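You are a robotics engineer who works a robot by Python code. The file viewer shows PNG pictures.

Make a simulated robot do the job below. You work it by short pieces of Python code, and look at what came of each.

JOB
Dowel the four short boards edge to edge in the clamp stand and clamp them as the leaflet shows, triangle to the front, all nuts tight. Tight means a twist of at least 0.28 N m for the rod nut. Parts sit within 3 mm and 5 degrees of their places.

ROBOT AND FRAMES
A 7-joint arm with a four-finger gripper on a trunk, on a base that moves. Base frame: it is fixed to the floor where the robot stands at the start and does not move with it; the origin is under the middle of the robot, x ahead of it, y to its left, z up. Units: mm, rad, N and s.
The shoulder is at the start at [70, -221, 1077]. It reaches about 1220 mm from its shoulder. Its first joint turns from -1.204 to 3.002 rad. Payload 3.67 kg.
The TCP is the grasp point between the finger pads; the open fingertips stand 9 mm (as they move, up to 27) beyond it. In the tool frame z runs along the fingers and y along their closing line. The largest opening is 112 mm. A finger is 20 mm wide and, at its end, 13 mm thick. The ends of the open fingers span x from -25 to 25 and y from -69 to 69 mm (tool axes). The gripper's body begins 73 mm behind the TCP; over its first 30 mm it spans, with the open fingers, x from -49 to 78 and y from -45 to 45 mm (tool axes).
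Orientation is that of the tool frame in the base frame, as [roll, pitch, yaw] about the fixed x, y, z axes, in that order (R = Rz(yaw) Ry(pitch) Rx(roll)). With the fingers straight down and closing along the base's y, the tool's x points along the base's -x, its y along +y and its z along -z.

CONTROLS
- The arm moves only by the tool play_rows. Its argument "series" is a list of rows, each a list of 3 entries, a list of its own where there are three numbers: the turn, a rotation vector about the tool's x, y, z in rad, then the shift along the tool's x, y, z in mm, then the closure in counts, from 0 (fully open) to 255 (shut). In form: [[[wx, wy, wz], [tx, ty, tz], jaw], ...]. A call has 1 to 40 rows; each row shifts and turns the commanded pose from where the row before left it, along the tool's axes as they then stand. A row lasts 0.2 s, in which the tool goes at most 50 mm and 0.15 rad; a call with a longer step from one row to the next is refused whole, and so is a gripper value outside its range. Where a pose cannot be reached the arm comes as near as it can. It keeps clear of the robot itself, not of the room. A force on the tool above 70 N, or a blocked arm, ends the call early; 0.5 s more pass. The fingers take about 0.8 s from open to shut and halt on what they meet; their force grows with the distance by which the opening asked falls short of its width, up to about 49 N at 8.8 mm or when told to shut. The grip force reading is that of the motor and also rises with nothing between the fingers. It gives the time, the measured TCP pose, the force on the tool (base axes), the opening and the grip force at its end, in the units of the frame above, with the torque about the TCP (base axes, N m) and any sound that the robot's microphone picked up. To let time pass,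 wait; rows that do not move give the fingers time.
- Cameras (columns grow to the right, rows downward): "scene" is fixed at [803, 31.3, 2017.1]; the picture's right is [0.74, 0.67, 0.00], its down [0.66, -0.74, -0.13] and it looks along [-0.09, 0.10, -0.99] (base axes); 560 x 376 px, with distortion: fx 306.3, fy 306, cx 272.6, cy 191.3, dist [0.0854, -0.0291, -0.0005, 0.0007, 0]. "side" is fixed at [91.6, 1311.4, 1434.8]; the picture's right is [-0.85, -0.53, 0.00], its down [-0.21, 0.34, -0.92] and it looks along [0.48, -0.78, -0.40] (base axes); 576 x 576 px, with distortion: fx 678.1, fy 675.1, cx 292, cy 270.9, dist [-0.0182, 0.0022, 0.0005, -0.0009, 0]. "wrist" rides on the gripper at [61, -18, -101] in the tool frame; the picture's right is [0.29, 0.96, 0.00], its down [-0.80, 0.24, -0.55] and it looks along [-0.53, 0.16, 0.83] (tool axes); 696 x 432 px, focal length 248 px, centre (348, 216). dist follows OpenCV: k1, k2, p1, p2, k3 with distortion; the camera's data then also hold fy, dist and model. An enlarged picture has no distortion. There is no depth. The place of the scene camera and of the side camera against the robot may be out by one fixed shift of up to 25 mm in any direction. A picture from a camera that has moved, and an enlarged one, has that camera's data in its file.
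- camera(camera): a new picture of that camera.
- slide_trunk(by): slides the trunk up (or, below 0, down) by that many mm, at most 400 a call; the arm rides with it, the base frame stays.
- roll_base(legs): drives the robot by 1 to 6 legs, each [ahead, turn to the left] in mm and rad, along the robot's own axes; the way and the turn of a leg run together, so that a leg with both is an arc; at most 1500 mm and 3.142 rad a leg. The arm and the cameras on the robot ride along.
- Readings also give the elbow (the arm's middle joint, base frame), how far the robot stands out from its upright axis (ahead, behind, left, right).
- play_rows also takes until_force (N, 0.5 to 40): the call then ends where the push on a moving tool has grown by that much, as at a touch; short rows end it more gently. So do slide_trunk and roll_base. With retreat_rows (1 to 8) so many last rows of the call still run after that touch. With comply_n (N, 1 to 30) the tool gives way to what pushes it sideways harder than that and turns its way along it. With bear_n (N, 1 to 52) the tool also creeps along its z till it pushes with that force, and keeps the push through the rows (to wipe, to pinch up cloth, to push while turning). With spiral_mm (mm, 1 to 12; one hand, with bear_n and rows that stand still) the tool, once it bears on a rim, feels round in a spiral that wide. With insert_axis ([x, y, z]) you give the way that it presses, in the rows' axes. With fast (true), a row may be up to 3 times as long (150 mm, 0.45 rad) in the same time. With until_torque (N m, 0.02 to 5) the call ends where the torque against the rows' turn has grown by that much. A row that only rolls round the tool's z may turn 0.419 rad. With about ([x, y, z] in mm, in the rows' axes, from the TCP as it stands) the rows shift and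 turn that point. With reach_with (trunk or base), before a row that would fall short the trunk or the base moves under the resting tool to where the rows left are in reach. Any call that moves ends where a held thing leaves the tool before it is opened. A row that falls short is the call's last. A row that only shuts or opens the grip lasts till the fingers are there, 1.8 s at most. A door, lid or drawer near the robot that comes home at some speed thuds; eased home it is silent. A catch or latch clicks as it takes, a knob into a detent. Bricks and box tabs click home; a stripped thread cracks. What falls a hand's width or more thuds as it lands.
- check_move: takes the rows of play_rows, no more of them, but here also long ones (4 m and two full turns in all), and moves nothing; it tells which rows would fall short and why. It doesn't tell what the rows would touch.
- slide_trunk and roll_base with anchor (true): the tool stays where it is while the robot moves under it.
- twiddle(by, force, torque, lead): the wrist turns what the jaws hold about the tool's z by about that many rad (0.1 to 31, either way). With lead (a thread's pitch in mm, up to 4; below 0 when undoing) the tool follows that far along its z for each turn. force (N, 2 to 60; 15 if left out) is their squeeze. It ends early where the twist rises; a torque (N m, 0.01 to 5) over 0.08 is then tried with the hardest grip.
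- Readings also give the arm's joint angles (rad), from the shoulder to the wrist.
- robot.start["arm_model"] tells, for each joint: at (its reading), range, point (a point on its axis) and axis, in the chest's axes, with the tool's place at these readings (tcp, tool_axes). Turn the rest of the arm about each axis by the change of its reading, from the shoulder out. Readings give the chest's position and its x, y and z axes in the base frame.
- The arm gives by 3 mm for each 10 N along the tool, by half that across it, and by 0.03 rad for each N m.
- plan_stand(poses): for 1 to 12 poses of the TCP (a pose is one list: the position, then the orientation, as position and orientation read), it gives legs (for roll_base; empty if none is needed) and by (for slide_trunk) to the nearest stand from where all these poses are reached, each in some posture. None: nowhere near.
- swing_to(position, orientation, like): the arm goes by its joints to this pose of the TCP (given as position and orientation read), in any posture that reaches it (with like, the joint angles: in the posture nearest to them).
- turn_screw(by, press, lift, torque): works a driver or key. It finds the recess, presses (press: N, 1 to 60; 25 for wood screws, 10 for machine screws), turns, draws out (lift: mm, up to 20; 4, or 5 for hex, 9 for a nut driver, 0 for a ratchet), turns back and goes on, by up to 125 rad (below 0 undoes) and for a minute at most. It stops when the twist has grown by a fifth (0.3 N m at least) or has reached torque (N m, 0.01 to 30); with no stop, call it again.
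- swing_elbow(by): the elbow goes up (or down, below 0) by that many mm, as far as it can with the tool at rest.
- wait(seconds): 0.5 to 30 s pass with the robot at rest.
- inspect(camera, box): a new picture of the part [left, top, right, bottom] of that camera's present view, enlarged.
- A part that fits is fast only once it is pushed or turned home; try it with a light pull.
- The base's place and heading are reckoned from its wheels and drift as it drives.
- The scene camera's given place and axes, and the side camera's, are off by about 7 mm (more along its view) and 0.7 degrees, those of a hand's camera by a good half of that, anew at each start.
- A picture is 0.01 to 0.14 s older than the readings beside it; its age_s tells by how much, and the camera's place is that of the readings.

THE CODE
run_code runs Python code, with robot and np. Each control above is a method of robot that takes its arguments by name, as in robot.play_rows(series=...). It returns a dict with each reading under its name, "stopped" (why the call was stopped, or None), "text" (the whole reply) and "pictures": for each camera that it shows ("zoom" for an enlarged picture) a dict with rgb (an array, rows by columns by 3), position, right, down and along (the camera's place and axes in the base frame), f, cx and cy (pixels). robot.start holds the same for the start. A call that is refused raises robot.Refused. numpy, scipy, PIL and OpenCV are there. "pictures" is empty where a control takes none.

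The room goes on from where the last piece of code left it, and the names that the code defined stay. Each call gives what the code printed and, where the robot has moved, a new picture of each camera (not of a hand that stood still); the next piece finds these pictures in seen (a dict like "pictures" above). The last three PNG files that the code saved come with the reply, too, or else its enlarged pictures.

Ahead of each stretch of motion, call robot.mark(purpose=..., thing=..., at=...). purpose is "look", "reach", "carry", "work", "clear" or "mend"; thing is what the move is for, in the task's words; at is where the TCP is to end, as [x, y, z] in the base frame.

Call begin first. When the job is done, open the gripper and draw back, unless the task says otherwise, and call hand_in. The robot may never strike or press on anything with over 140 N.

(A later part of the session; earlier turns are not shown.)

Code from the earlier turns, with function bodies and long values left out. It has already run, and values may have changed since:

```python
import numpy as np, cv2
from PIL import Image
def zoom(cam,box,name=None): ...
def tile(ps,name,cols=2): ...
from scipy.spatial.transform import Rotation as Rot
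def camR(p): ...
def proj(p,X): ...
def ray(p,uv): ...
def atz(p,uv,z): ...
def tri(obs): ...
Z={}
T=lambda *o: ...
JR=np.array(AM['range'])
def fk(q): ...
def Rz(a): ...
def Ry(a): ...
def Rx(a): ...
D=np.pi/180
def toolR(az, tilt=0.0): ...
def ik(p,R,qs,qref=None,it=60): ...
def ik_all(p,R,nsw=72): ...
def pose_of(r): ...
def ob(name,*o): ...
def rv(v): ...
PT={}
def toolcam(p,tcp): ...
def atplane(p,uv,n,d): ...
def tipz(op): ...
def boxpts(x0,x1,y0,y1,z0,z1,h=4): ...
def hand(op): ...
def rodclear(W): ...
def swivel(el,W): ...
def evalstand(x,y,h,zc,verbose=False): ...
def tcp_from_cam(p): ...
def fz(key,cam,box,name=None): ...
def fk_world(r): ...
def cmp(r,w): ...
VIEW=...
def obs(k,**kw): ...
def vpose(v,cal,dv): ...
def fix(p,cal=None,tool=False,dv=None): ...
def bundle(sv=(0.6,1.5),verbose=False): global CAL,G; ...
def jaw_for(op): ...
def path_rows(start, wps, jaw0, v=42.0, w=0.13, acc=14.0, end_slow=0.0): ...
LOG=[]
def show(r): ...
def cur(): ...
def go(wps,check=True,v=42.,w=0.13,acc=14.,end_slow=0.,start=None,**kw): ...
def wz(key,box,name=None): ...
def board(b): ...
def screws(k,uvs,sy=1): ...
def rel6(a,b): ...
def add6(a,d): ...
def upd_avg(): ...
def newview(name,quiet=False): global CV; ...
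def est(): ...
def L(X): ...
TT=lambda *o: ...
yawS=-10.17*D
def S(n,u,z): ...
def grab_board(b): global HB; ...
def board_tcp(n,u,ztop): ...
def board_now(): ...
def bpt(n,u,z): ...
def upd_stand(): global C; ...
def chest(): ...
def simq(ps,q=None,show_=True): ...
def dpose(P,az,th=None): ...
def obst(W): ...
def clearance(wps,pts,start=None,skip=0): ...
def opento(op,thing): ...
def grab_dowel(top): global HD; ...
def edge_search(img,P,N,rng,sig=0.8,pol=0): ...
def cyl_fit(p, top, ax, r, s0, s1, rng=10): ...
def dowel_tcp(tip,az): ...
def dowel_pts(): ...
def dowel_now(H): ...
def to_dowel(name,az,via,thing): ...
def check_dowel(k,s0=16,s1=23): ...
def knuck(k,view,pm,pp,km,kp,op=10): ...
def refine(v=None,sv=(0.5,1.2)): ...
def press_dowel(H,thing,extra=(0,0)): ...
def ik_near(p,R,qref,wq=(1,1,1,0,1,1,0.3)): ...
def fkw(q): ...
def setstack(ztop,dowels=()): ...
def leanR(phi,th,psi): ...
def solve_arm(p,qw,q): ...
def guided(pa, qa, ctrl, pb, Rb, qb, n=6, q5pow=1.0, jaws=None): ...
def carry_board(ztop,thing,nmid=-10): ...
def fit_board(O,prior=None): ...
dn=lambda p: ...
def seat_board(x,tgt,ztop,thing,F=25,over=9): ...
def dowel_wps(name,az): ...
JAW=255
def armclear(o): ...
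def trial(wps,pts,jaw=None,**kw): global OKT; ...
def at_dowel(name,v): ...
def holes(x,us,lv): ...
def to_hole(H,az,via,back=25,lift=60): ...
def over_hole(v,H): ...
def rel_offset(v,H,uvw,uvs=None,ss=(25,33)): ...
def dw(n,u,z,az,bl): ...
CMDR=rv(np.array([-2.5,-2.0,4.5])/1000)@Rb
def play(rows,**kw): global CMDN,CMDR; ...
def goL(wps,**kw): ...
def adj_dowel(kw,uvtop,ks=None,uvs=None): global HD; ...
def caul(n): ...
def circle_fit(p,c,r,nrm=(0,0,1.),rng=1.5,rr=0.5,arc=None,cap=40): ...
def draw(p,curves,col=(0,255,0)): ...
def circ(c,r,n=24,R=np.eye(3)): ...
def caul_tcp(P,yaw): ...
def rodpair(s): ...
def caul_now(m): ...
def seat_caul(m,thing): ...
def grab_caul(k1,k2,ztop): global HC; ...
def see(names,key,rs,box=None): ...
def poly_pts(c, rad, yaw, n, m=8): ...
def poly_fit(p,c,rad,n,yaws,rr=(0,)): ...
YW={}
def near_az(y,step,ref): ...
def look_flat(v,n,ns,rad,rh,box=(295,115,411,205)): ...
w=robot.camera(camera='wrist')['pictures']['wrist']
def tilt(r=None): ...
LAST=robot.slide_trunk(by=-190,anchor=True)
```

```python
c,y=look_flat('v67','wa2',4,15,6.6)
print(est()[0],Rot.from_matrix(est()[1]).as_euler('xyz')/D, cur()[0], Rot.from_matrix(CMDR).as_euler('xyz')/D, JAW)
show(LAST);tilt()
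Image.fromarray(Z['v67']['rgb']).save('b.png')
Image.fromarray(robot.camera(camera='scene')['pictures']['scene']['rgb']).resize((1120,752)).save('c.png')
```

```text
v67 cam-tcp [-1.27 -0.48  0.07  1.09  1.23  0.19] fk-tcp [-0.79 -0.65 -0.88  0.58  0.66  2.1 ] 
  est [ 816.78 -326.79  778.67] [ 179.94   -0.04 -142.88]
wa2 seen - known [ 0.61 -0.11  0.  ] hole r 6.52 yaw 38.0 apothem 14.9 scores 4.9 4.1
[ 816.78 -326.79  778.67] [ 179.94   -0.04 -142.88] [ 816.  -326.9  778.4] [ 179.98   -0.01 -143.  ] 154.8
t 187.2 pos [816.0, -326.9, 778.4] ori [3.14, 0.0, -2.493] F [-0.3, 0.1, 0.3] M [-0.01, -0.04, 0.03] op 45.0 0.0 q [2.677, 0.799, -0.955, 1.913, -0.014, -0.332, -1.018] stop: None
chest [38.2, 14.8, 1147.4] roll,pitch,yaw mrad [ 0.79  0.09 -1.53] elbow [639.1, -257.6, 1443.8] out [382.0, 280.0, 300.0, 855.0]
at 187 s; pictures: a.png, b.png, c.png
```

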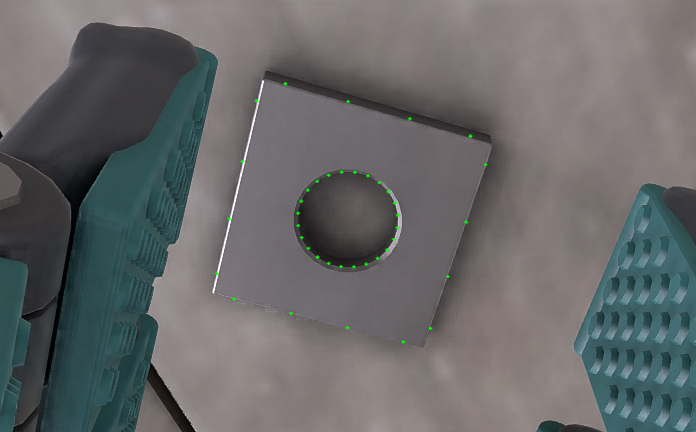

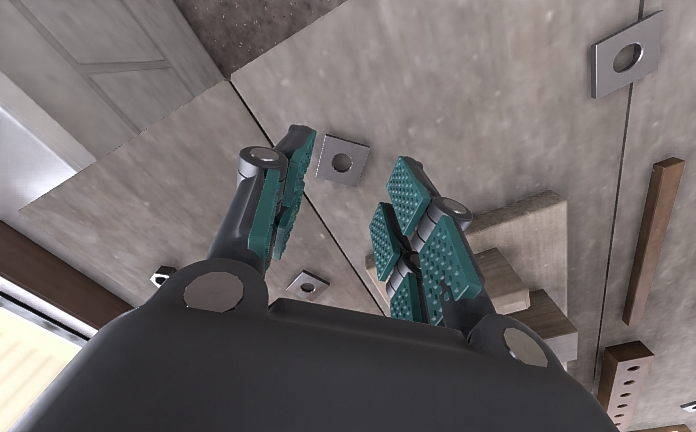

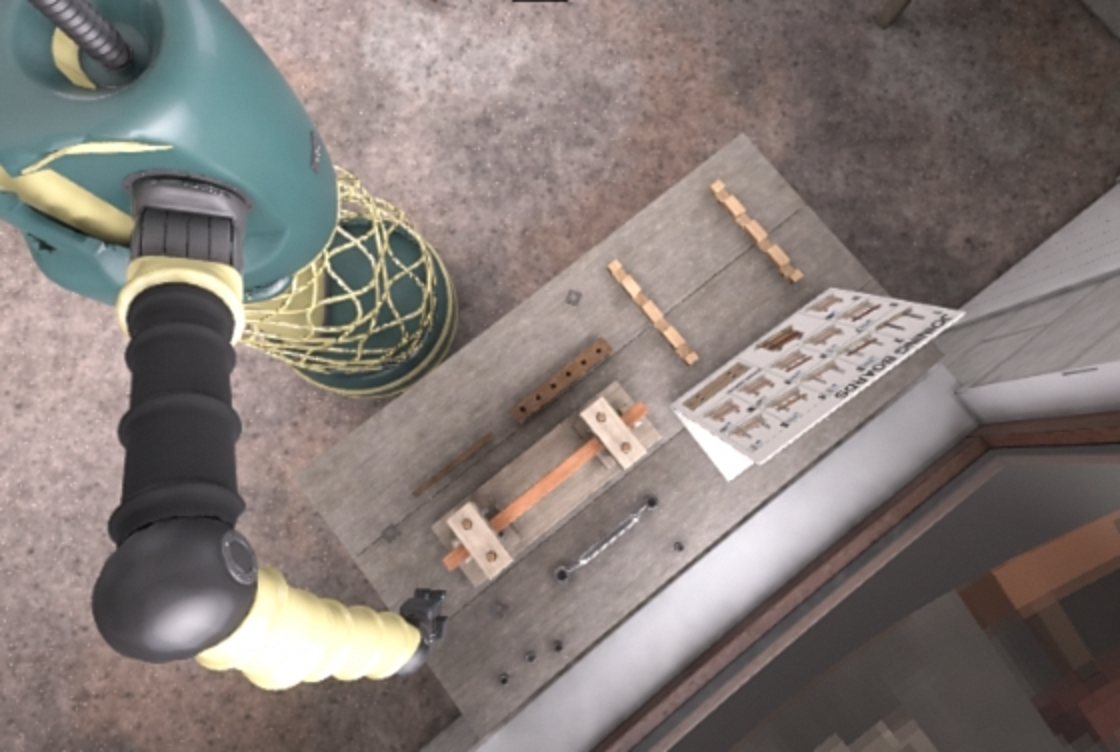

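```python
cw=(c+PT['wa2']+[0.17,0.65,0])/2; cw=np.array([817.9,-329.5,723.3])
az=(37.7+180)*D;Rw=toolR(az)
robot.mark(purpose='reach',thing='washer',at=[cw[0],cw[1],747.])
rows,ps=path_rows(est(),[(np.r_[cw[:2],760.],Rw,8,jaw_for(41)),(np.r_[cw[:2],749.5],Rw,0,jaw_for(40))],JAW,v=5,acc=3,w=0.05)
rows+= [[[0,0,0],[0,0,0.8],jaw_for(40)]]*7
rows+= [[[0,0,0],[0,0,-0.8],jaw_for(40)]]
print(len(rows))
r=play(rows,until_force=2.5,retreat_rows=1);newview('v68');wz('v68z',[270,130,440,250],'a.png')
```

```text
16
t 191.3 pos [819.0, -331.8, 747.8] ori [3.141, 0.003, -2.486] F [0.2, -0.4, 2.3] M [-0.12, 0.02, -0.04] op 40.1 0.4 q [2.641, 0.855, -0.929, 1.883, -0.028, -0.3, -1.023] stop: None
  > joints allow a turn about the tool's z of: [5.061, -2.618]
  > a touch in row 13; it went on from row 16
  meas-cmd mrad [ 2.63 -1.18 -0.33]
v68 cam-tcp [ 0.38  1.09  1.86 -1.51 -0.38  0.64] fk-tcp [ 0.33 -0.58  0.04 -0.22 -0.84  1.41] 
  est [ 818.71 -331.81  747.17] [ 179.93    0.2  -142.48]
at 191 s; pictures: scene, wrist, side, a.png
```

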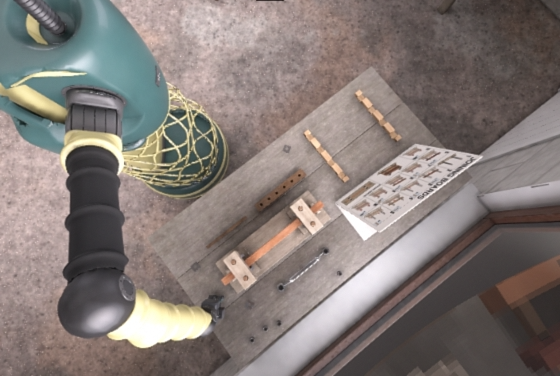

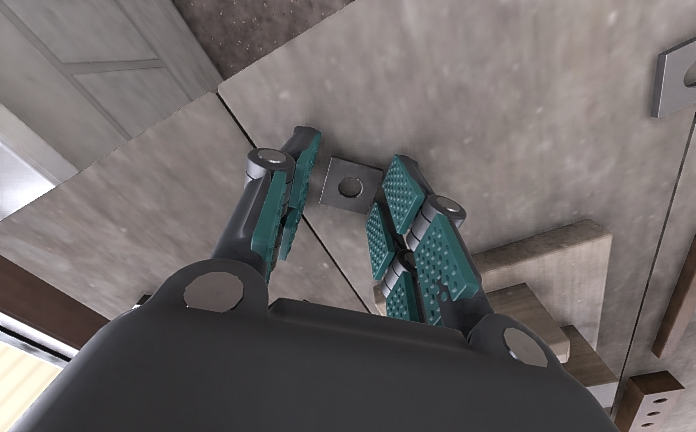

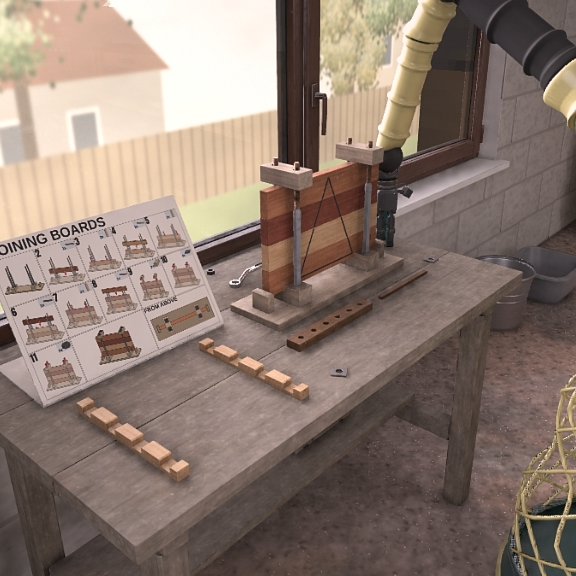

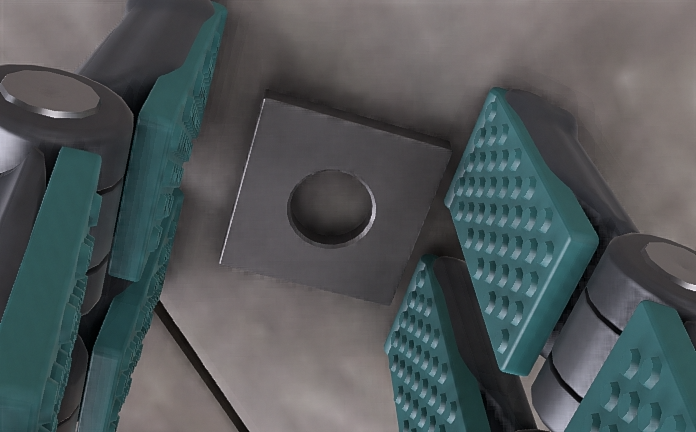

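```python
tilt()
p=fix(Z['v68z']);c,r_,s=circle_fit(p,PT['wa2'],6.55,rng=3,rr=0.4);tp,tR=est();print(c-PT['wa2'],r_,s,'tool',tR.T@(c-tp))
print(LAST['text'])
```

```text
chest [38.1, 14.9, 1147.4] roll,pitch,yaw mrad [ 0.74  0.09 -1.46] elbow [652.6, -268.5, 1419.3] out [379.0, 280.0, 300.0, 860.0]
[ 0.09 -0.06  0.  ] 6.627444394904652 4.407357593139132 tool [-0.21  2.41 23.86]
time: 191.3
position: [819.0, -331.8, 747.8]
orientation: [3.141, 0.003, -2.486]
force: [0.2, -0.4, 2.3]
moment: [-0.12, 0.02, -0.04]
opening: 40.1
grip_force: 0.4
joint angles: [2.641, 0.855, -0.929, 1.883, -0.028, -0.3, -1.023]
elbow: [652.6, -268.5, 1419.3]
joints allow a turn about the tool's z of: [5.061, -2.618]
a touch in row 13; it went on from row 16
trunk travel left (down, up): [-595.0, 245.0]
robot x, y, heading: [36.0, 19.6, 0.773]
stands out: [379.0, 280.0, 300.0, 860.0]
chest position: [38.1, 14.9, 1147.4]
chest axes: [[0.7168, 0.6972, -0.0001], [-0.6972, 0.7168, 0.0007], [0.0006, -0.0005, 1.0]]
at 191 s; pictures: none, as the robot has not moved
```

```python
rows=[[[0,0,0],[0,0.8,-1.0],jaw_for(37)],[[0,0,0],[0,1.0,-0.1],jaw_for(33)],[[0,0,0],[0,0,0],jaw_for(26)],[[0,0,0],[0,0,0],jaw_for(26)]]
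r=play(rows);newview('v69');wz('v69z',[270,130,440,250],'a.png')
p=fix(Z['v69z']);c,r_,s=circle_fit(p,PT['wa2'],6.55,rng=3,rr=0.4);tp,tR=est();print(c-PT['wa2'],r_,s,'tool',tR.T@(c-tp))
```

```text
t 192.6 pos [817.0, -331.6, 748.5] ori [3.139, 0.001, -2.486] F [-0.18, 0.06, 0.47] M [0.02, -0.01, 0.0] op 30.1 19.0 q [2.639, 0.852, -0.927, 1.885, -0.028, -0.302, -1.021] stop: None
  > joints allow a turn about the tool's z of: [5.061, -2.618]
  meas-cmd mrad [ 2.55  1.83 -0.27]
v69 cam-tcp [-2.81 -0.49  1.05 -0.93 -2.12  0.72] fk-tcp [-1.66 -0.77  0.42  0.01 -0.41  0.86] 
  est [ 818.44 -331.02  748.01] [ 179.83    0.11 -142.47]
[ 1.61 -1.07  0.  ] 6.533403172463254 4.168987637499118 tool [-0.57 -0.16 24.7 ]
at 193 s; pictures: scene, wrist, side, a.png
```

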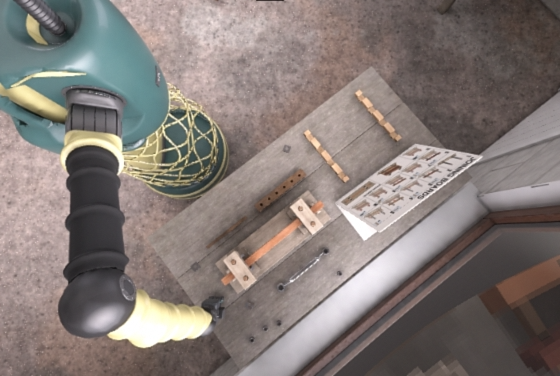

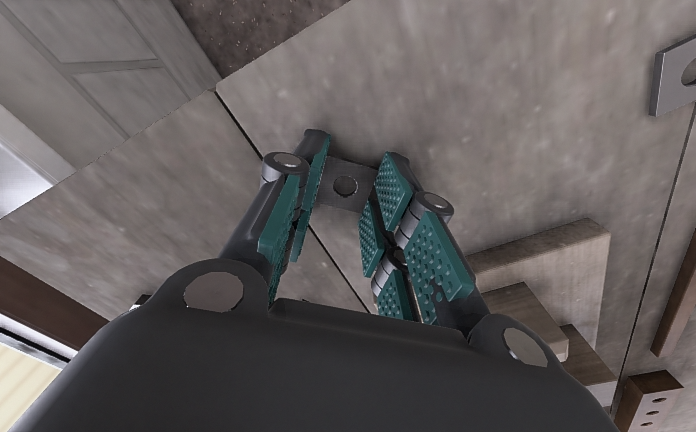

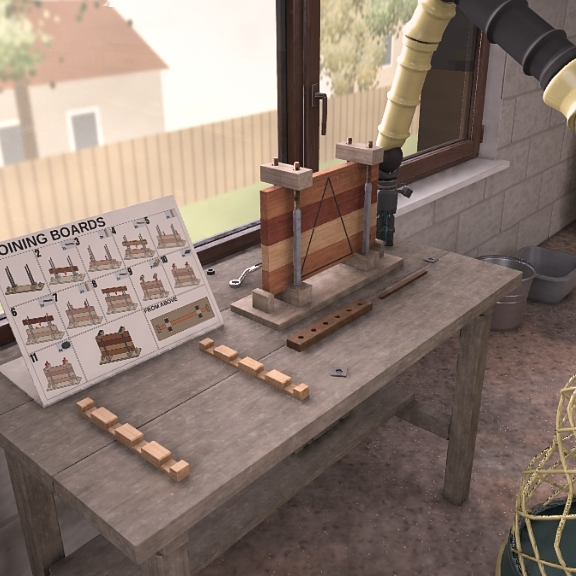

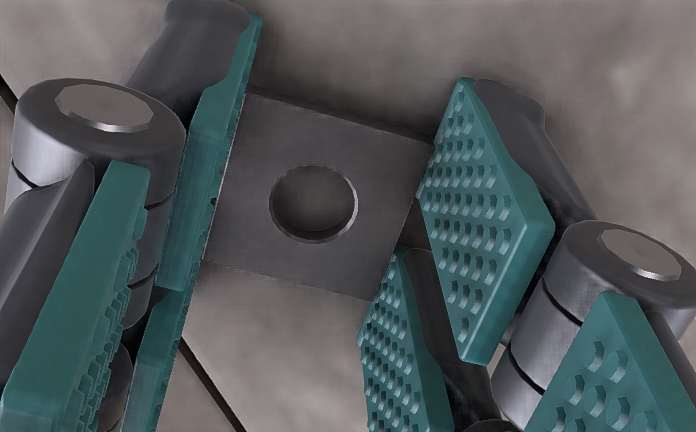

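```python
HW=np.array([-0.57,-0.16,24.3])
Rt=toolR(yawS+np.pi)
def wpts(op=30): return np.vstack([hand(op),boxpts(-15,15,-15,15,24,28)])
tp,tR=est();print(L(tp))
rod=PT['rodF-']
hov=rod+[0,0,12+3.5]-Rt@HW
wps=[(tp+[0,0,25],tR,15,None),(np.r_[tp[:2],1110],Rt,90,None),(np.r_[hov[:2],1125],Rt,40,None),(hov,Rt,0,None)]
o,cl=trial(wps,wpts(),v=42);print(o[:,:7].round(2))
```

```text
[  53.73 -327.35  748.01]
rows 17 ik err 0.0003 max dq 0.08 margin [0.18 0.37 1.37 0.4  2.33 1.1  1.98] arm clear 66 
 end [   2.69   -0.03   -1.01    2.12    0.53   -0.87   -0.37    0.    431.07   64.03 1606.63] 
 [9, 24, 38, 49, 50, 55, 62, 72, 84, 86, 87, 88, 89, 90, 94, 94, 95, 97, 100, 103, 102, 101, 99, 97, 95, 92, 89, 86, 78, 69, 61, 52, 43, 38, 38, 37, 32, 18, 12]
[[ 2.65  0.84 -0.94  1.89 -0.03 -0.31 -1.02]
 [ 2.68  0.81 -0.96  1.91 -0.02 -0.34 -1.02]
 [ 2.72  0.75 -1.    1.92  0.03 -0.38 -0.97]
 [ 2.75  0.67 -1.03  1.94  0.08 -0.44 -0.91]
 [ 2.77  0.6  -1.06  1.95  0.13 -0.5  -0.85]
 [ 2.78  0.53 -1.09  1.95  0.18 -0.57 -0.79]
 [ 2.78  0.46 -1.13  1.94  0.23 -0.65 -0.73]
 [ 2.78  0.4  -1.16  1.93  0.27 -0.73 -0.66]
 [ 2.77  0.33 -1.19  1.92  0.31 -0.81 -0.59]
 [ 2.76  0.25 -1.2   1.93  0.35 -0.87 -0.52]
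 [ 2.75  0.18 -1.18  1.97  0.39 -0.89 -0.47]
 [ 2.73  0.11 -1.14  2.01  0.42 -0.9  -0.44]
 [ 2.72  0.05 -1.1   2.05  0.45 -0.9  -0.41]
 [ 2.71 -0.01 -1.06  2.08  0.48 -0.91 -0.38]
 [ 2.7  -0.04 -1.03  2.1   0.51 -0.9  -0.36]
 [ 2.69 -0.03 -1.02  2.11  0.52 -0.88 -0.37]
 [ 2.69 -0.03 -1.01  2.12  0.53 -0.87 -0.37]]
at 193 s; pictures: none, as the robot has not moved
```

```python
robot.mark(purpose='carry',thing='washer',at=[float(x) for x in rod*[1,1,0]+[0,0,1070]])
r=goL(wps,v=40);newview('v70');tilt()
a=wz('v70z',[280,130,420,230],'a.png');b=fz('s70','side',[315,90,411,186],'b.png')
```

```text
t 196.6 pos [768.1, -121.3, 1099.1] ori [-3.142, 0.004, 2.966] F [0.1, 0.2, -0.9] M [0.04, -0.04, 0.03] op 30.1 19.1 q [2.705, -0.017, -0.997, 2.119, 0.506, -0.852, -0.351] stop: None
  > joints allow a turn about the tool's z of: [4.014, -3.142]
  meas-cmd mrad [-0.28 -3.99  1.94]
  rows 18 err [-1.96  0.65  0.85] [-0.3  -4.01  1.91]
v70 cam-tcp [-0.54  0.16  0.03 -0.11  1.27 -1.47] fk-tcp [-0.63  1.09  0.65 -0.89  1.25 -0.47] 
  est [ 768.56 -120.96 1098.88] [179.96   0.18 169.98]
chest [37.8, 15.3, 1147.8] roll,pitch,yaw mrad [ 0.21  0.09 -1.39] elbow [427.0, 55.0, 1610.1] out [486.0, 280.0, 300.0, 671.0]
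at 197 s; pictures: scene, wrist, side, a.png, b.png
```

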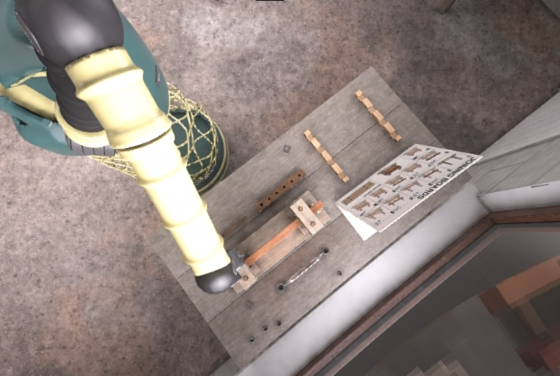

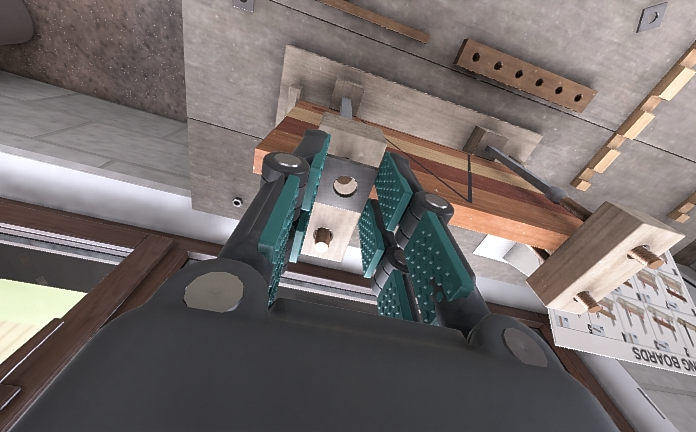

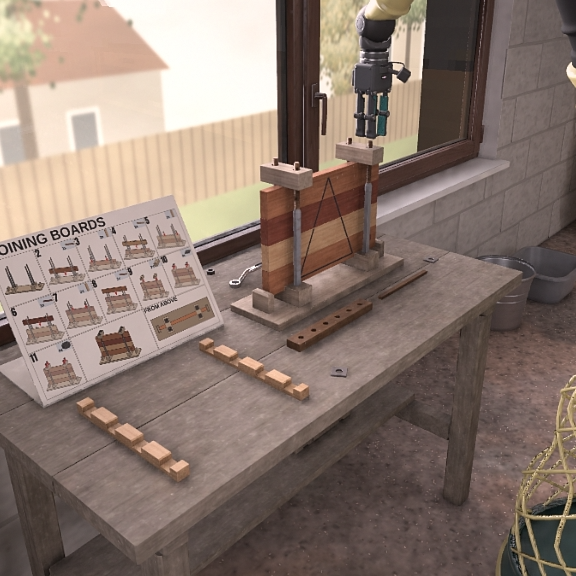

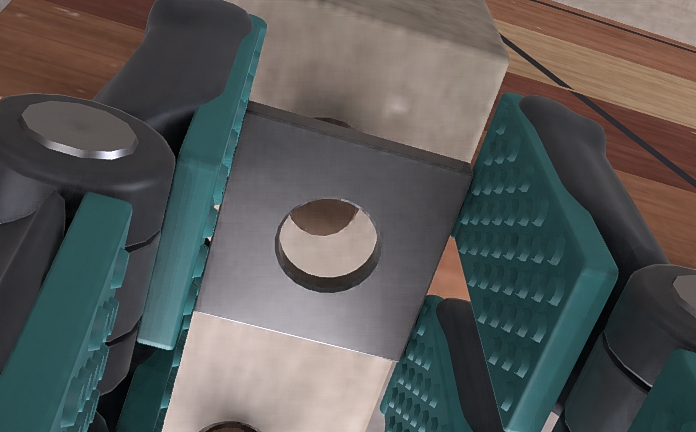

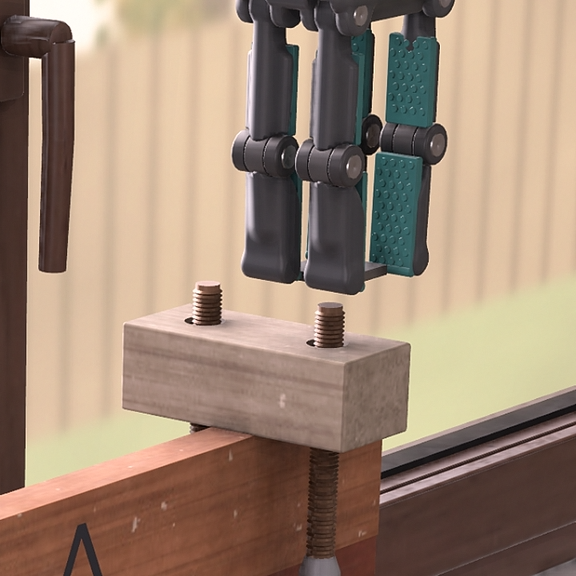

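```python
tp,tR=est();p=fix(Z['v70z']);pt=fix(Z['v70z'],tool=True)
o=circle_fit(pt,HW,6.55,rng=2,rr=0.3);print('washer in tool',o)
o2=circle_fit(p,PT['rodF-'],5.25,rng=3,rr=0.01,arc=lambda d:d[:,1]>12);print('rodF-',o2[0]-PT['rodF-'],o2[1:])
im=draw(p,[circ(o2[0],5.25),circ(PT['rodF-'],5.25,8),circ(tp+tR@o[0],o[1])]);Image.fromarray(im).save('a.png')
a=wz('v70y',[265,205,381,277]);p2=fix(a);o3=circle_fit(p2,PT['rodR-'],5.25,rng=3,rr=0.3);print('rodR-',o3[0]-PT['rodR-'],o3[1:])
Image.fromarray(draw(p2,[circ(o3[0],o3[1]),circ(PT['rodR-']*[1,1,0]+[0,0,1042],8,24)])).save('b.png')
```

```text
washer in tool (array([ 0.51, -0.47, 24.3 ]), np.float64(6.130457308547694), np.float64(4.8064288153855435))
rodF- [0.   0.18 0.  ] (np.float64(5.23), np.float64(6.208414466826208))
rodR- [ 0.44 -0.21  0.  ] (np.float64(4.95), np.float64(5.20720475479696))
at 197 s; pictures: a.png, b.png
```

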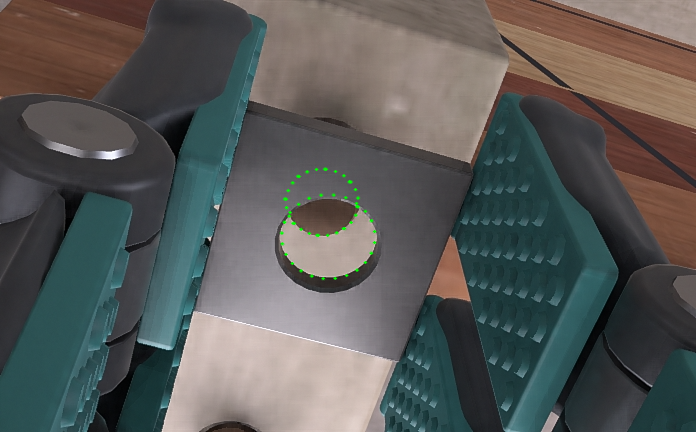

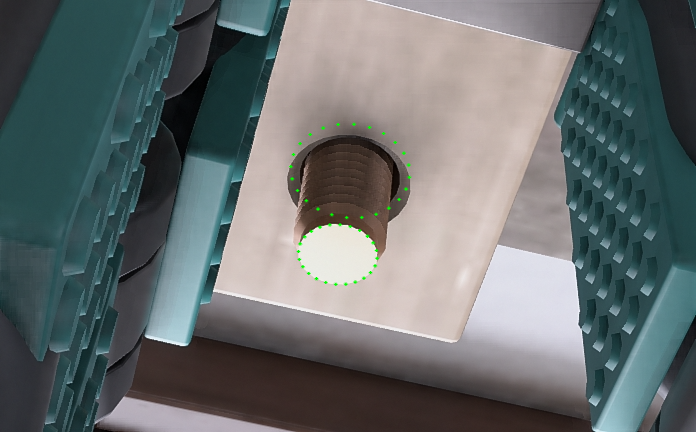

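```python
o=circle_fit(pt,HW+[-0.3,0,0],6.6,rng=0.6,rr=0.15);print('washer in tool',o)
ob=circle_fit(pt,HW+[-0.3,0,3.0],6.5,rng=0.6,rr=0.15,arc=lambda d:d[:,1]>12);print('bottom',ob)
Image.fromarray(draw(pt,[circ(o[0],o[1]),circ(ob[0],ob[1],16)])).save('a.png')
print('rod in tool',tR.T@(PT['rodF-']+[0.2,0,0]-tp))
o4=circle_fit(p2,PT['rodR-']*[1,1,0]+[1.5,0,1042],8,rng=2,rr=0.4,arc=lambda d:d[:,1]<15);print(o4,L(o4[0]),L(PT['rodR-']))
ps_=fix(Z['s70']);Image.fromarray(draw(ps_,[circ(o4[0],o4[1],16),circ(PT['rodR-'],5,12),circ(PT['rodF-'],5,12)])).save('b.png')
```

```text
washer in tool (array([-1.07, -0.12, 24.3 ]), np.float64(6.7387240701147135), np.float64(4.3012351327590705))
bottom (array([-0.27, -0.17, 27.3 ]), np.float64(6.565700605236968), np.float64(6.324555320336761))
rod in tool [-2.29 -0.88 40.44]
(array([ 831.92, -132.7 , 1042.  ]), np.float64(8.337767041094576), np.float64(5.701287544001371)) [  31.98 -129.76 1042.  ] [  29.81 -130.1  1058.5 ]
at 197 s; pictures: a.png, b.png
```

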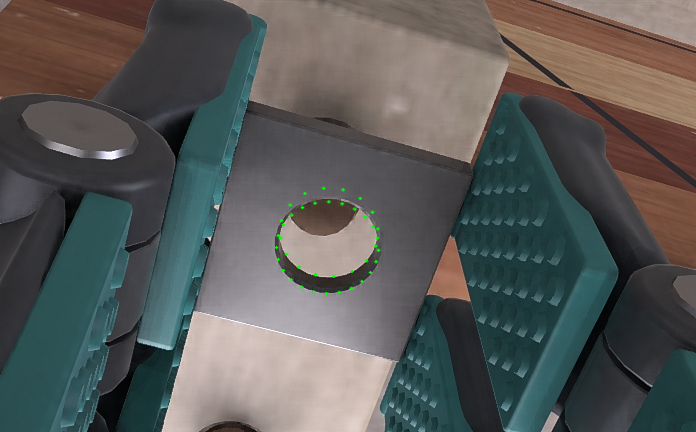

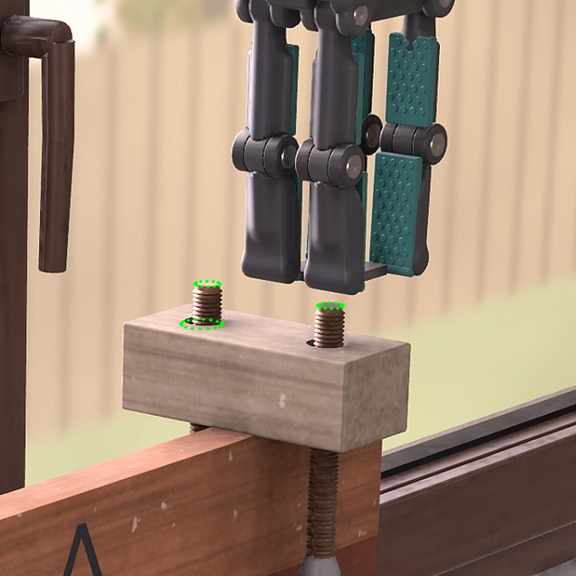

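```python
HW=np.array([-0.7,-0.15,24.3]);Rt=toolR(yawS+np.pi)
def lower_rows(target_xy,z1,z2,z3,R,jaw=None,v1=4.,s2=2.0,s3=1.0,zs=None):
    # fast to z1, s2 rows to z2, s3 rows to z3
    tp,tR=est()
    rows,ps=path_rows((tp,tR),[(np.r_[target_xy,z1],R,0,jaw)],JAW,v=v1,acc=v1,w=0.05);j=rows[-1][2]
    n2=max(1,int(round((z1-z2)/s2)));rows+=[[[0,0,0],[0,0,round((z1-z2)/n2,3)],j]]*n2
    n3=max(1,int(round((z2-z3)/s3)));rows+=[[[0,0,0],[0,0,round((z2-z3)/n3,3)],j]]*n3
    return rows
xy=(PT['rodF-']+[0.2,0,0]-Rt@HW)[:2]
rows=lower_rows(xy,1090,1072.5,1068,Rt,s2=2.2);print(len(rows))
r=play(rows,until_force=4);newview('v71');a=wz('v71z',[280,130,420,230],'a.png');b=fz('s71','side',[335,115,395,175],'b.png')
```

```text
16
t 200.1 pos [770.2, -122.9, 1072.3] ori [-3.142, 0.004, 2.966] F [0.0, 0.1, 1.9] M [0.05, 0.0, -0.02] op 30.1 19.6 q [2.681, 0.012, -0.981, 2.133, 0.532, -0.801, -0.374] stop: stopped in row 15: the force on the tool changed by as much as was asked; the commanded pose now lies on the row's line, as far along as the tool got
  > joints allow a turn about the tool's z of: [4.014, -3.142]
  > stopped in row 15: the force on the tool changed by as much as was asked; the commanded pose now lies on the row's line, as far along as the tool got
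  meas-cmd mrad [-0.06 -6.57  4.19]
v71 cam-tcp [-0.74 -0.23 -0.21 -0.01 -0.96 -0.32] fk-tcp [-0.19  1.14  0.54 -0.58  0.72 -2.4 ] 
  est [ 770.56 -122.66 1072.19] [179.97   0.23 169.99]
at 200 s; pictures: scene, wrist, side, a.png, b.png
```

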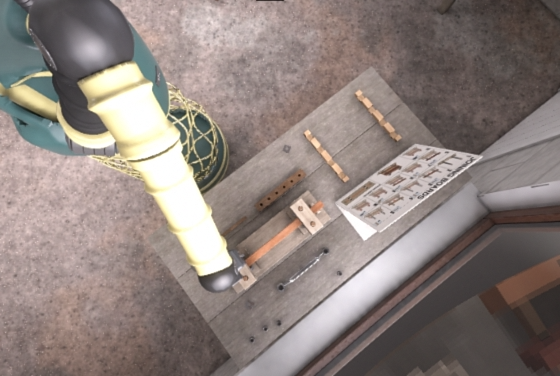

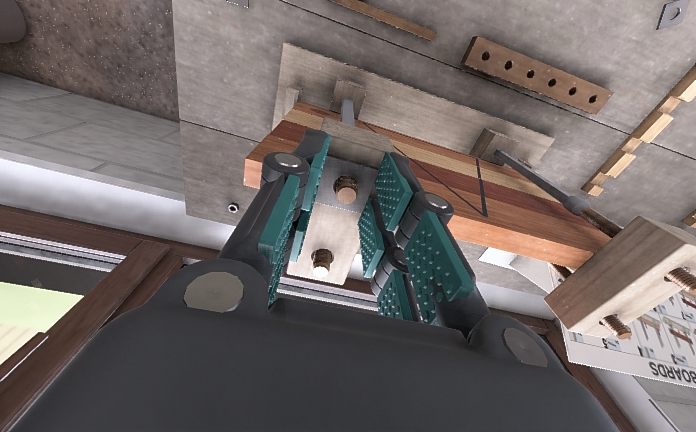

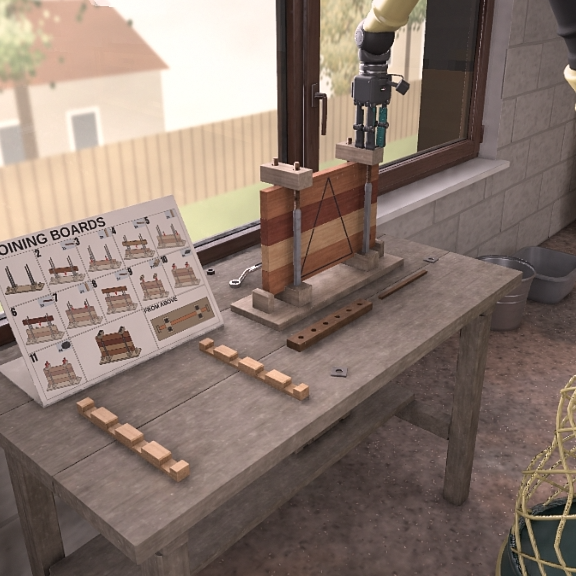

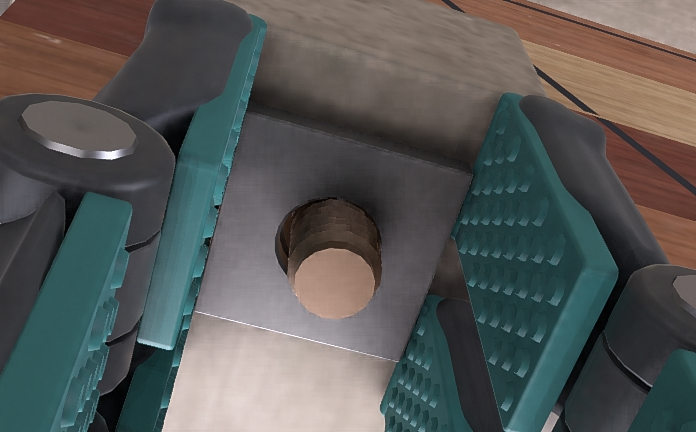

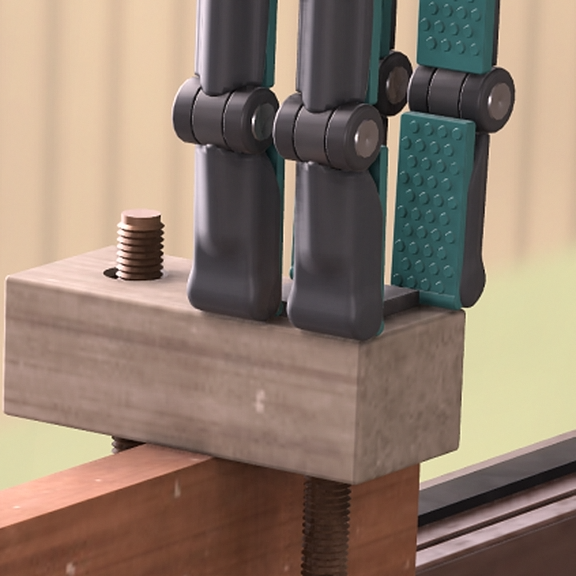

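```python
print(JR.T)
import copy
def fake(bx,by,h,dz=0):
    f=dict(LAST);b0=LAST['robot x, y, heading'];Rr=Rz(h-b0[2]);cp=np.array(LAST['chest position']);A=np.array(LAST['chest axes']).T
    f['chest position']=list(Rr@(cp-[b0[0],b0[1],0])+[bx,by,dz]);f['chest axes']=(Rr@A).T.tolist();f['robot x, y, heading']=[bx,by,h];return f
def arc_end(d,th,b0=None):
    b0=b0 or LAST['robot x, y, heading'];ch=d*(2*np.sin(th/2)/th if abs(th)>1e-6 else 1);return b0[0]+ch*np.cos(b0[2]+th/2),b0[1]+ch*np.sin(b0[2]+th/2),b0[2]+th
def simseq(q,p0,R0,wps):
    rows,ps=path_rows((p0,R0),wps,JAW);o=simq(ps,q,show_=False);return o
def test_stand(d,th,dz=0,azs=None):
    global LAST
    L0=LAST;q=np.array(L0['joint angles']);ph=est()[0]+[0,0,60];Rh=est()[1]
    try:
        for s in np.linspace(0,1,12):
            LAST=L0;b=arc_end(d*s,th*s);LAST=fake(*b,dz*s);o=simq([(ph,Rh)]*2,q,False);q=o[-1,:7]
        print('stand',np.round(b,2),'q',q.round(2))
        for n,rodn,step in [('wa3','rodR-',90),('wa1','rodR+',90),('wa0','rodF+',90),('nu3','rodF-',60),('nu2','rodR-',60),('nu1','rodR+',60),('nu0','rodF+',60)]:
            az=near_az(YW[n],step*D,(azs or {}).get(n,180)*D);Rg=toolR(az);g=PT[n]*[1,1,0]+[0,0,747]
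            o=simseq(q,ph,Rh,[(np.r_[g[:2],1130],Rg,100,None),(g,Rg,0,None)]);q=o[-1,:7]
            rel=Rz(-b[2])@(g-[b[0],b[1],0])
            print(n,'az',round(az/D),'rel',rel[:2].round(),'q',q.round(2),'err',o[:,7].max().round(3),'q6 range',o[:,5].min().round(2),o[:,5].max().round(2),'arm',round(armclear(o)))
            ph=PT[rodn]+[0,0,20];Rh=toolR(yawS+np.pi)
            o=simseq(q,g,Rg,[(np.r_[g[:2],1130],Rg,100,None),(ph+[0,0,50],Rh,30,None),(ph,Rh,0,None)]);q=o[-1,:7];ph=ph+[0,0,50]
            print('   ',rodn,'q',q.round(2),'err',o[:,7].max().round(3))
    finally: LAST=L0
test_stand(90,-39*D)
```

```text
[[-1.15 -0.4  -2.57  0.03 -2.86 -2.01 -3.  ]
 [ 2.97  2.57  2.57  2.51  2.86  2.01  3.  ]]
stand [116.14  56.61   0.09] q [ 2.81 -0.35 -0.3   2.    0.52 -0.96 -0.23]
wa3 az 196 rel [ 771. -379.] q [ 2.09  0.08 -0.21  1.63  0.3  -0.49 -0.63] err 0.001 q6 range -0.97 -0.49 arm 11
    rodR- q [ 2.67 -0.24 -0.26  1.89  0.43 -0.87 -0.14] err 0.001
wa1 az 172 rel [ 507. -390.] q [ 2.29  0.27 -0.23  2.24  0.34 -0.01 -0.47] err 0.001 q6 range -0.96 -0.01 arm 91
    rodR+ q [ 2.6  -0.37  0.06  1.61  0.35 -0.97  0.31] err 0.003
wa0 az 202 rel [516. 224.] q [ 2.19 -0.4   0.64  1.85 -0.8  -0.43  1.17] err 0.102 q6 range -1.04 -0.41 arm 151
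    rodF+ q [ 2.44  0.19  0.71  1.75 -0.67 -1.03  1.16] err 0.002
nu3 az 160 rel [ 855. -475.] q [ 1.92  0.64  0.44  1.28 -0.89 -0.86  0.65] err 0.001 q6 range -1.3 -0.86 arm 130
    rodF- q [ 2.65  0.61  0.48  2.04 -0.87 -1.05  1.02] err 0.001
nu2 az 192 rel [ 873. -411.] q [ 1.88  0.61  0.55  1.28 -0.97 -0.9   0.21] err 0.001 q6 range -1.32 -0.9 arm 95
    rodR- q [ 2.57  0.6   0.5   1.89 -0.86 -1.09  0.94] err 0.001
nu1 az 178 rel [ 904. -364.] q [ 1.85  0.51  0.55  1.2  -0.9  -0.91  0.46] err 0.0 q6 range -1.31 -0.91 arm 62
    rodR+ q [ 2.38  0.2   0.7   1.61 -0.68 -1.08  1.08] err 0.001
nu0 az 166 rel [988. -70.] q [ 1.69  0.05  0.62  0.79 -0.73 -1.06  0.77] err 0.0 q6 range -1.38 -1.06 arm 9
    rodF+ q [ 2.44  0.19  0.71  1.75 -0.67 -1.03  1.16] err 0.001
at 200 s; pictures: none, as the robot has not moved
```

```python
def seq_test(q,ph,Rh,items,b,azs=None):
    for n,rodn,step in items:
        az=near_az(YW[n],step*D,(azs or {}).get(n,180)*D);Rg=toolR(az);g=PT[n]*[1,1,0]+[0,0,747]
        o=simseq(q,ph,Rh,[(np.r_[g[:2],1130],Rg,100,None),(g,Rg,0,None)]);q=o[-1,:7]
        rel=Rz(-b[2])@(g-[b[0],b[1],0])
        print(n,'az',round(az/D),'rel',rel[:2].round(),'q',q.round(2),'err',o[:,7].max().round(3),'q6',o[:,5].min().round(2),o[:,5].max().round(2),'dq',np.abs(np.diff(o[:,:7],axis=0)).max().round(2),'arm',round(armclear(o)),end=' | ')
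        ph=PT[rodn]+[0,0,20];Rh=toolR(yawS+np.pi)
        o=simseq(q,g,Rg,[(np.r_[g[:2],1130],Rg,100,None),(ph+[0,0,50],Rh,30,None),(ph,Rh,0,None)]);q=o[-1,:7];ph=ph+[0,0,50]
        print(rodn,'q',q.round(2),'err',o[:,7].max().round(3))
    return q,ph,Rh
q=np.array(LAST['joint angles']);st=seq_test(q,est()[0]+[0,0,60],est()[1],[('wa1','rodR-',90),('wa0','rodF+',90)],LAST['robot x, y, heading'])
def after(st,d,th,dz,items,azs=None):
    global LAST
    L0=LAST;q,ph,Rh=st
    try:
        e=0
        for s in np.linspace(0,1,16):
            LAST=L0;b=arc_end(d*s,th*s);LAST=fake(*b,dz*s);o=simq([(ph,Rh)]*2,q,False);q=o[-1,:7];e=max(e,o[-1,7])
        print('== stand',np.round(b,2),dz,'q',q.round(2),round(e,3));return seq_test(q,ph,Rh,items,b,azs)
    finally: LAST=L0
its=[('wa3','rodR+',90),('nu3','rodF-',60),('nu2','rodR-',60),('nu1','rodF+',60),('nu0','rodR+',60)]
for d,th,dz in [(90,-39,0),(90,-39,120),(110,-30,120)]: after(st,d,th*D,dz,its)
```

```text
wa1 az 172 rel [ 231. -652.] q [ 2.74  0.81 -1.03  2.27  0.55  0.01 -0.85] err 0.001 q6 -0.92 0.01 dq 0.1 arm 91 | rodR- q [ 2.52  0.01 -1.08  1.99  0.68 -0.94 -0.48] err 0.001
wa0 az 202 rel [ 625. -180.] q [ 2.23 -0.18 -0.03  2.04  0.64 -0.22 -0.1 ] err 0.012 q6 -1.04 -0.22 dq 0.11 arm 188 | rodF+ q [ 2.65 -0.04 -0.53  1.91  0.36 -0.85  0.24] err 0.001
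== stand [116.14  56.61   0.09] 0 q [ 2.74 -0.28  0.21  1.72  0.21 -0.97  0.46] 0.0
wa3 az 196 rel [ 771. -379.] q [ 2.12  0.28 -0.01  1.63 -0.28 -0.49 -0.18] err 0.001 q6 -0.99 -0.49 dq 0.07 arm 31 | rodR+ q [ 2.58 -0.22  0.21  1.61  0.09 -0.93  0.51] err 0.001
nu3 az 160 rel [ 855. -475.] q [ 1.99  0.32 -0.06  1.28 -0.11 -0.69  0.21] err 0.001 q6 -1.11 -0.69 dq 0.06 arm 103 | rodF- q [ 2.79  0.05  0.01  2.04 -0.08 -0.76  0.32] err 0.001
nu2 az 192 rel [ 873. -411.] q [ 1.98  0.32  0.07  1.28 -0.29 -0.7  -0.16] err 0.001 q6 -1.1 -0.7 dq 0.11 arm 66 | rodR- q [ 2.71  0.08  0.01  1.89 -0.1  -0.82  0.31] err 0.001
nu1 az 178 rel [ 904. -364.] q [ 1.94  0.22  0.04  1.2  -0.18 -0.74  0.08] err 0.0 q6 -1.12 -0.74 dq 0.11 arm 37 | rodF+ q [ 2.66 -0.2   0.29  1.75  0.05 -0.87  0.59] err 0.001
nu0 az 166 rel [988. -70.] q [ 1.76 -0.13  0.12  0.79 -0.11 -0.97  0.54] err 0.001 q6 -1.28 -0.97 dq 0.14 arm 15 | rodR+ q [ 2.56 -0.14  0.29  1.61 -0.05 -0.93  0.62] err 0.001
== stand [116.14  56.61   0.09] 120 q [ 2.6  -0.31  0.2   1.78  0.22 -0.77  0.45] 0.0
wa3 az 196 rel [ 771. -379.] q [ 1.91  0.27  0.01  1.51 -0.25 -0.4  -0.21] err 0.001 q6 -0.78 -0.4 dq 0.07 arm 31 | rodR+ q [ 2.44 -0.25  0.19  1.66  0.1  -0.75  0.5 ] err 0.001
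nu3 az 160 rel [ 855. -475.] q [ 1.79  0.32 -0.03  1.15 -0.07 -0.62  0.18] err 0.001 q6 -0.92 -0.62 dq 0.07 arm 107 | rodF- q [ 2.61  0.04  0.    2.08 -0.08 -0.53  0.32] err 0.001
nu2 az 192 rel [ 873. -411.] q [ 1.78  0.31  0.1   1.15 -0.27 -0.63 -0.18] err 0.001 q6 -0.92 -0.63 dq 0.11 arm 71 | rodR- q [ 2.54  0.07 -0.    1.94 -0.1  -0.6   0.31] err 0.001
nu1 az 178 rel [ 904. -364.] q [ 1.74  0.21  0.07  1.07 -0.16 -0.68  0.06] err 0.001 q6 -0.94 -0.68 dq 0.12 arm 46 | rodF+ q [ 2.51 -0.24  0.27  1.8   0.03 -0.68  0.6 ] err 0.001
nu0 az 166 rel [988. -70.] q [ 1.53 -0.14  0.1   0.57 -0.13 -0.97  0.53] err 0.001 q6 -1.12 -0.76 dq 0.14 arm 14 | rodR+ q [ 2.42 -0.17  0.27  1.66 -0.09 -0.75  0.65] err 0.001
== stand [130.85  72.8    0.25] 120 q [ 2.64 -0.25  0.05  1.93  0.3  -0.71  0.36] 0.0
wa3 az 196 rel [ 684. -507.] q [ 1.97  0.44 -0.12  1.63 -0.17 -0.31 -0.32] err 0.001 q6 -0.72 -0.31 dq 0.07 arm 30 | rodR+ q [ 2.49 -0.19  0.02  1.82  0.22 -0.68  0.38] err 0.001
nu3 az 160 rel [ 752. -615.] q [ 1.86  0.48 -0.17  1.3   0.06 -0.53  0.04] err 0.001 q6 -0.86 -0.53 dq 0.07 arm 107 | rodF- q [ 2.67  0.09 -0.22  2.2   0.05 -0.47  0.14] err 0.001
nu2 az 192 rel [ 779. -555.] q [ 1.86  0.46 -0.06  1.31 -0.14 -0.53 -0.3 ] err 0.001 q6 -0.84 -0.53 dq 0.1 arm 75 | rodR- q [ 2.61  0.12 -0.23  2.06  0.03 -0.54  0.14] err 0.001
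nu1 az 178 rel [ 818. -513.] q [ 1.82  0.36 -0.08  1.24 -0.02 -0.57 -0.06] err 0.001 q6 -0.86 -0.57 dq 0.11 arm 58 | rodF+ q [ 2.56 -0.19  0.09  1.95  0.2  -0.61  0.44] err 0.001
nu0 az 166 rel [ 947. -236.] q [ 1.68 -0.02 -0.07  0.92  0.1  -0.77  0.42] err 0.001 q6 -1.0 -0.7 dq 0.12 arm 30 | rodR+ q [ 2.49 -0.15  0.05  1.82  0.14 -0.67  0.45] err 0.001
at 200 s; pictures: none, as the robot has not moved
```

```python
def over(n,step,ref=180,z=778):
    az=near_az(YW[n],step*D,ref*D);return PT[n]*[1,1,0]+[0,0,z],toolR(az),az
g,Rg,az=over('wa1',90);tp,tR=est()
wps=[(tp+[0,0,45],tR,18,None),(np.r_[g[:2],1100],Rg,110,jaw_for(45)),(g,Rg,0,None)]
o,cl=trial(wps,hand(45),v=42);print(o[:,:7].round(2)[-8:])
if OKT:
    opento(38,'washer')
    robot.mark(purpose='reach',thing='washer',at=[float(g[0]),float(g[1]),748.])
    r=goL(wps,v=42);tilt();c,y=look_flat('v72','wa1',4,15,6.6);fz('s72','side',[335,115,395,175],'b.png')
```

```text
rows 16 ik err 0.0009 max dq 0.1 margin [0.13 0.38 1.31 0.17 2.32 1.13 2.17] arm clear 91 
 end [   2.75    0.74   -1.05    2.29    0.54   -0.04   -0.83    0.    612.11 -254.33 1477.88] 
 [13, 20, 29, 31, 30, 29, 31, 39, 48, 55, 63, 73, 83, 92, 96, 99, 102, 105, 106, 103, 101, 101, 101, 98, 97, 96, 96, 90, 77, 64, 53, 44, 38, 36, 34, 31]
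[[ 2.83  0.26 -1.23  2.34  0.46 -0.5  -0.73]
 [ 2.81  0.35 -1.19  2.34  0.49 -0.4  -0.76]
 [ 2.8   0.44 -1.16  2.34  0.51 -0.3  -0.78]
 [ 2.79  0.54 -1.12  2.34  0.53 -0.21 -0.8 ]
 [ 2.78  0.62 -1.09  2.32  0.54 -0.13 -0.82]
 [ 2.77  0.68 -1.07  2.31  0.54 -0.08 -0.83]
 [ 2.76  0.72 -1.06  2.3   0.54 -0.05 -0.83]
 [ 2.75  0.74 -1.05  2.29  0.54 -0.04 -0.83]]
t 200.8 pos [770.0, -122.4, 1071.9] ori [3.14, 0.004, 2.957] F [-0.21, 0.06, 0.18] M [0.01, -0.01, -0.01] op 37.6 0.1 q [2.679, 0.01, -0.983, 2.133, 0.536, -0.801, -0.367] stop: None
  > joints allow a turn about the tool's z of: [4.014, -3.142]
  meas-cmd mrad [ 1.08 -6.79 -4.81]
t 204.5 pos [656.4, -285.5, 777.9] ori [-3.14, 0.001, 3.016] F [-0.3, -0.4, -0.3] M [0.01, -0.03, 0.01] op 44.7 0.0 q [2.749, 0.733, -1.051, 2.293, 0.663, -0.042, -0.956] stop: None
  > joints allow a turn about the tool's z of: [4.712, -4.014]
  meas-cmd mrad [-1.69 -0.8   5.3 ]
  rows 16 err [-0.16 -0.09 -0.1 ] [-1.71 -0.79  5.31]
chest [37.8, 15.1, 1146.9] roll,pitch,yaw mrad [ 0.41  0.   -1.53] elbow [611.3, -253.5, 1477.5] out [306.0, 280.0, 300.0, 708.0]
v72 cam-tcp [ 1.17  1.61  0.14 -2.5   0.27  0.94] fk-tcp [-0.99  1.08  0.17 -1.93 -1.16  2.08] 
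  est [ 656.46 -284.6   777.8 ] [-179.99    0.07  172.75]
wa1 seen - known [0.37 0.25 0.  ] hole r 6.52 yaw 82.75 apothem 14.8 scores 5.3 5.0
at 204 s; pictures: scene, wrist, side, a.png, b.png
```

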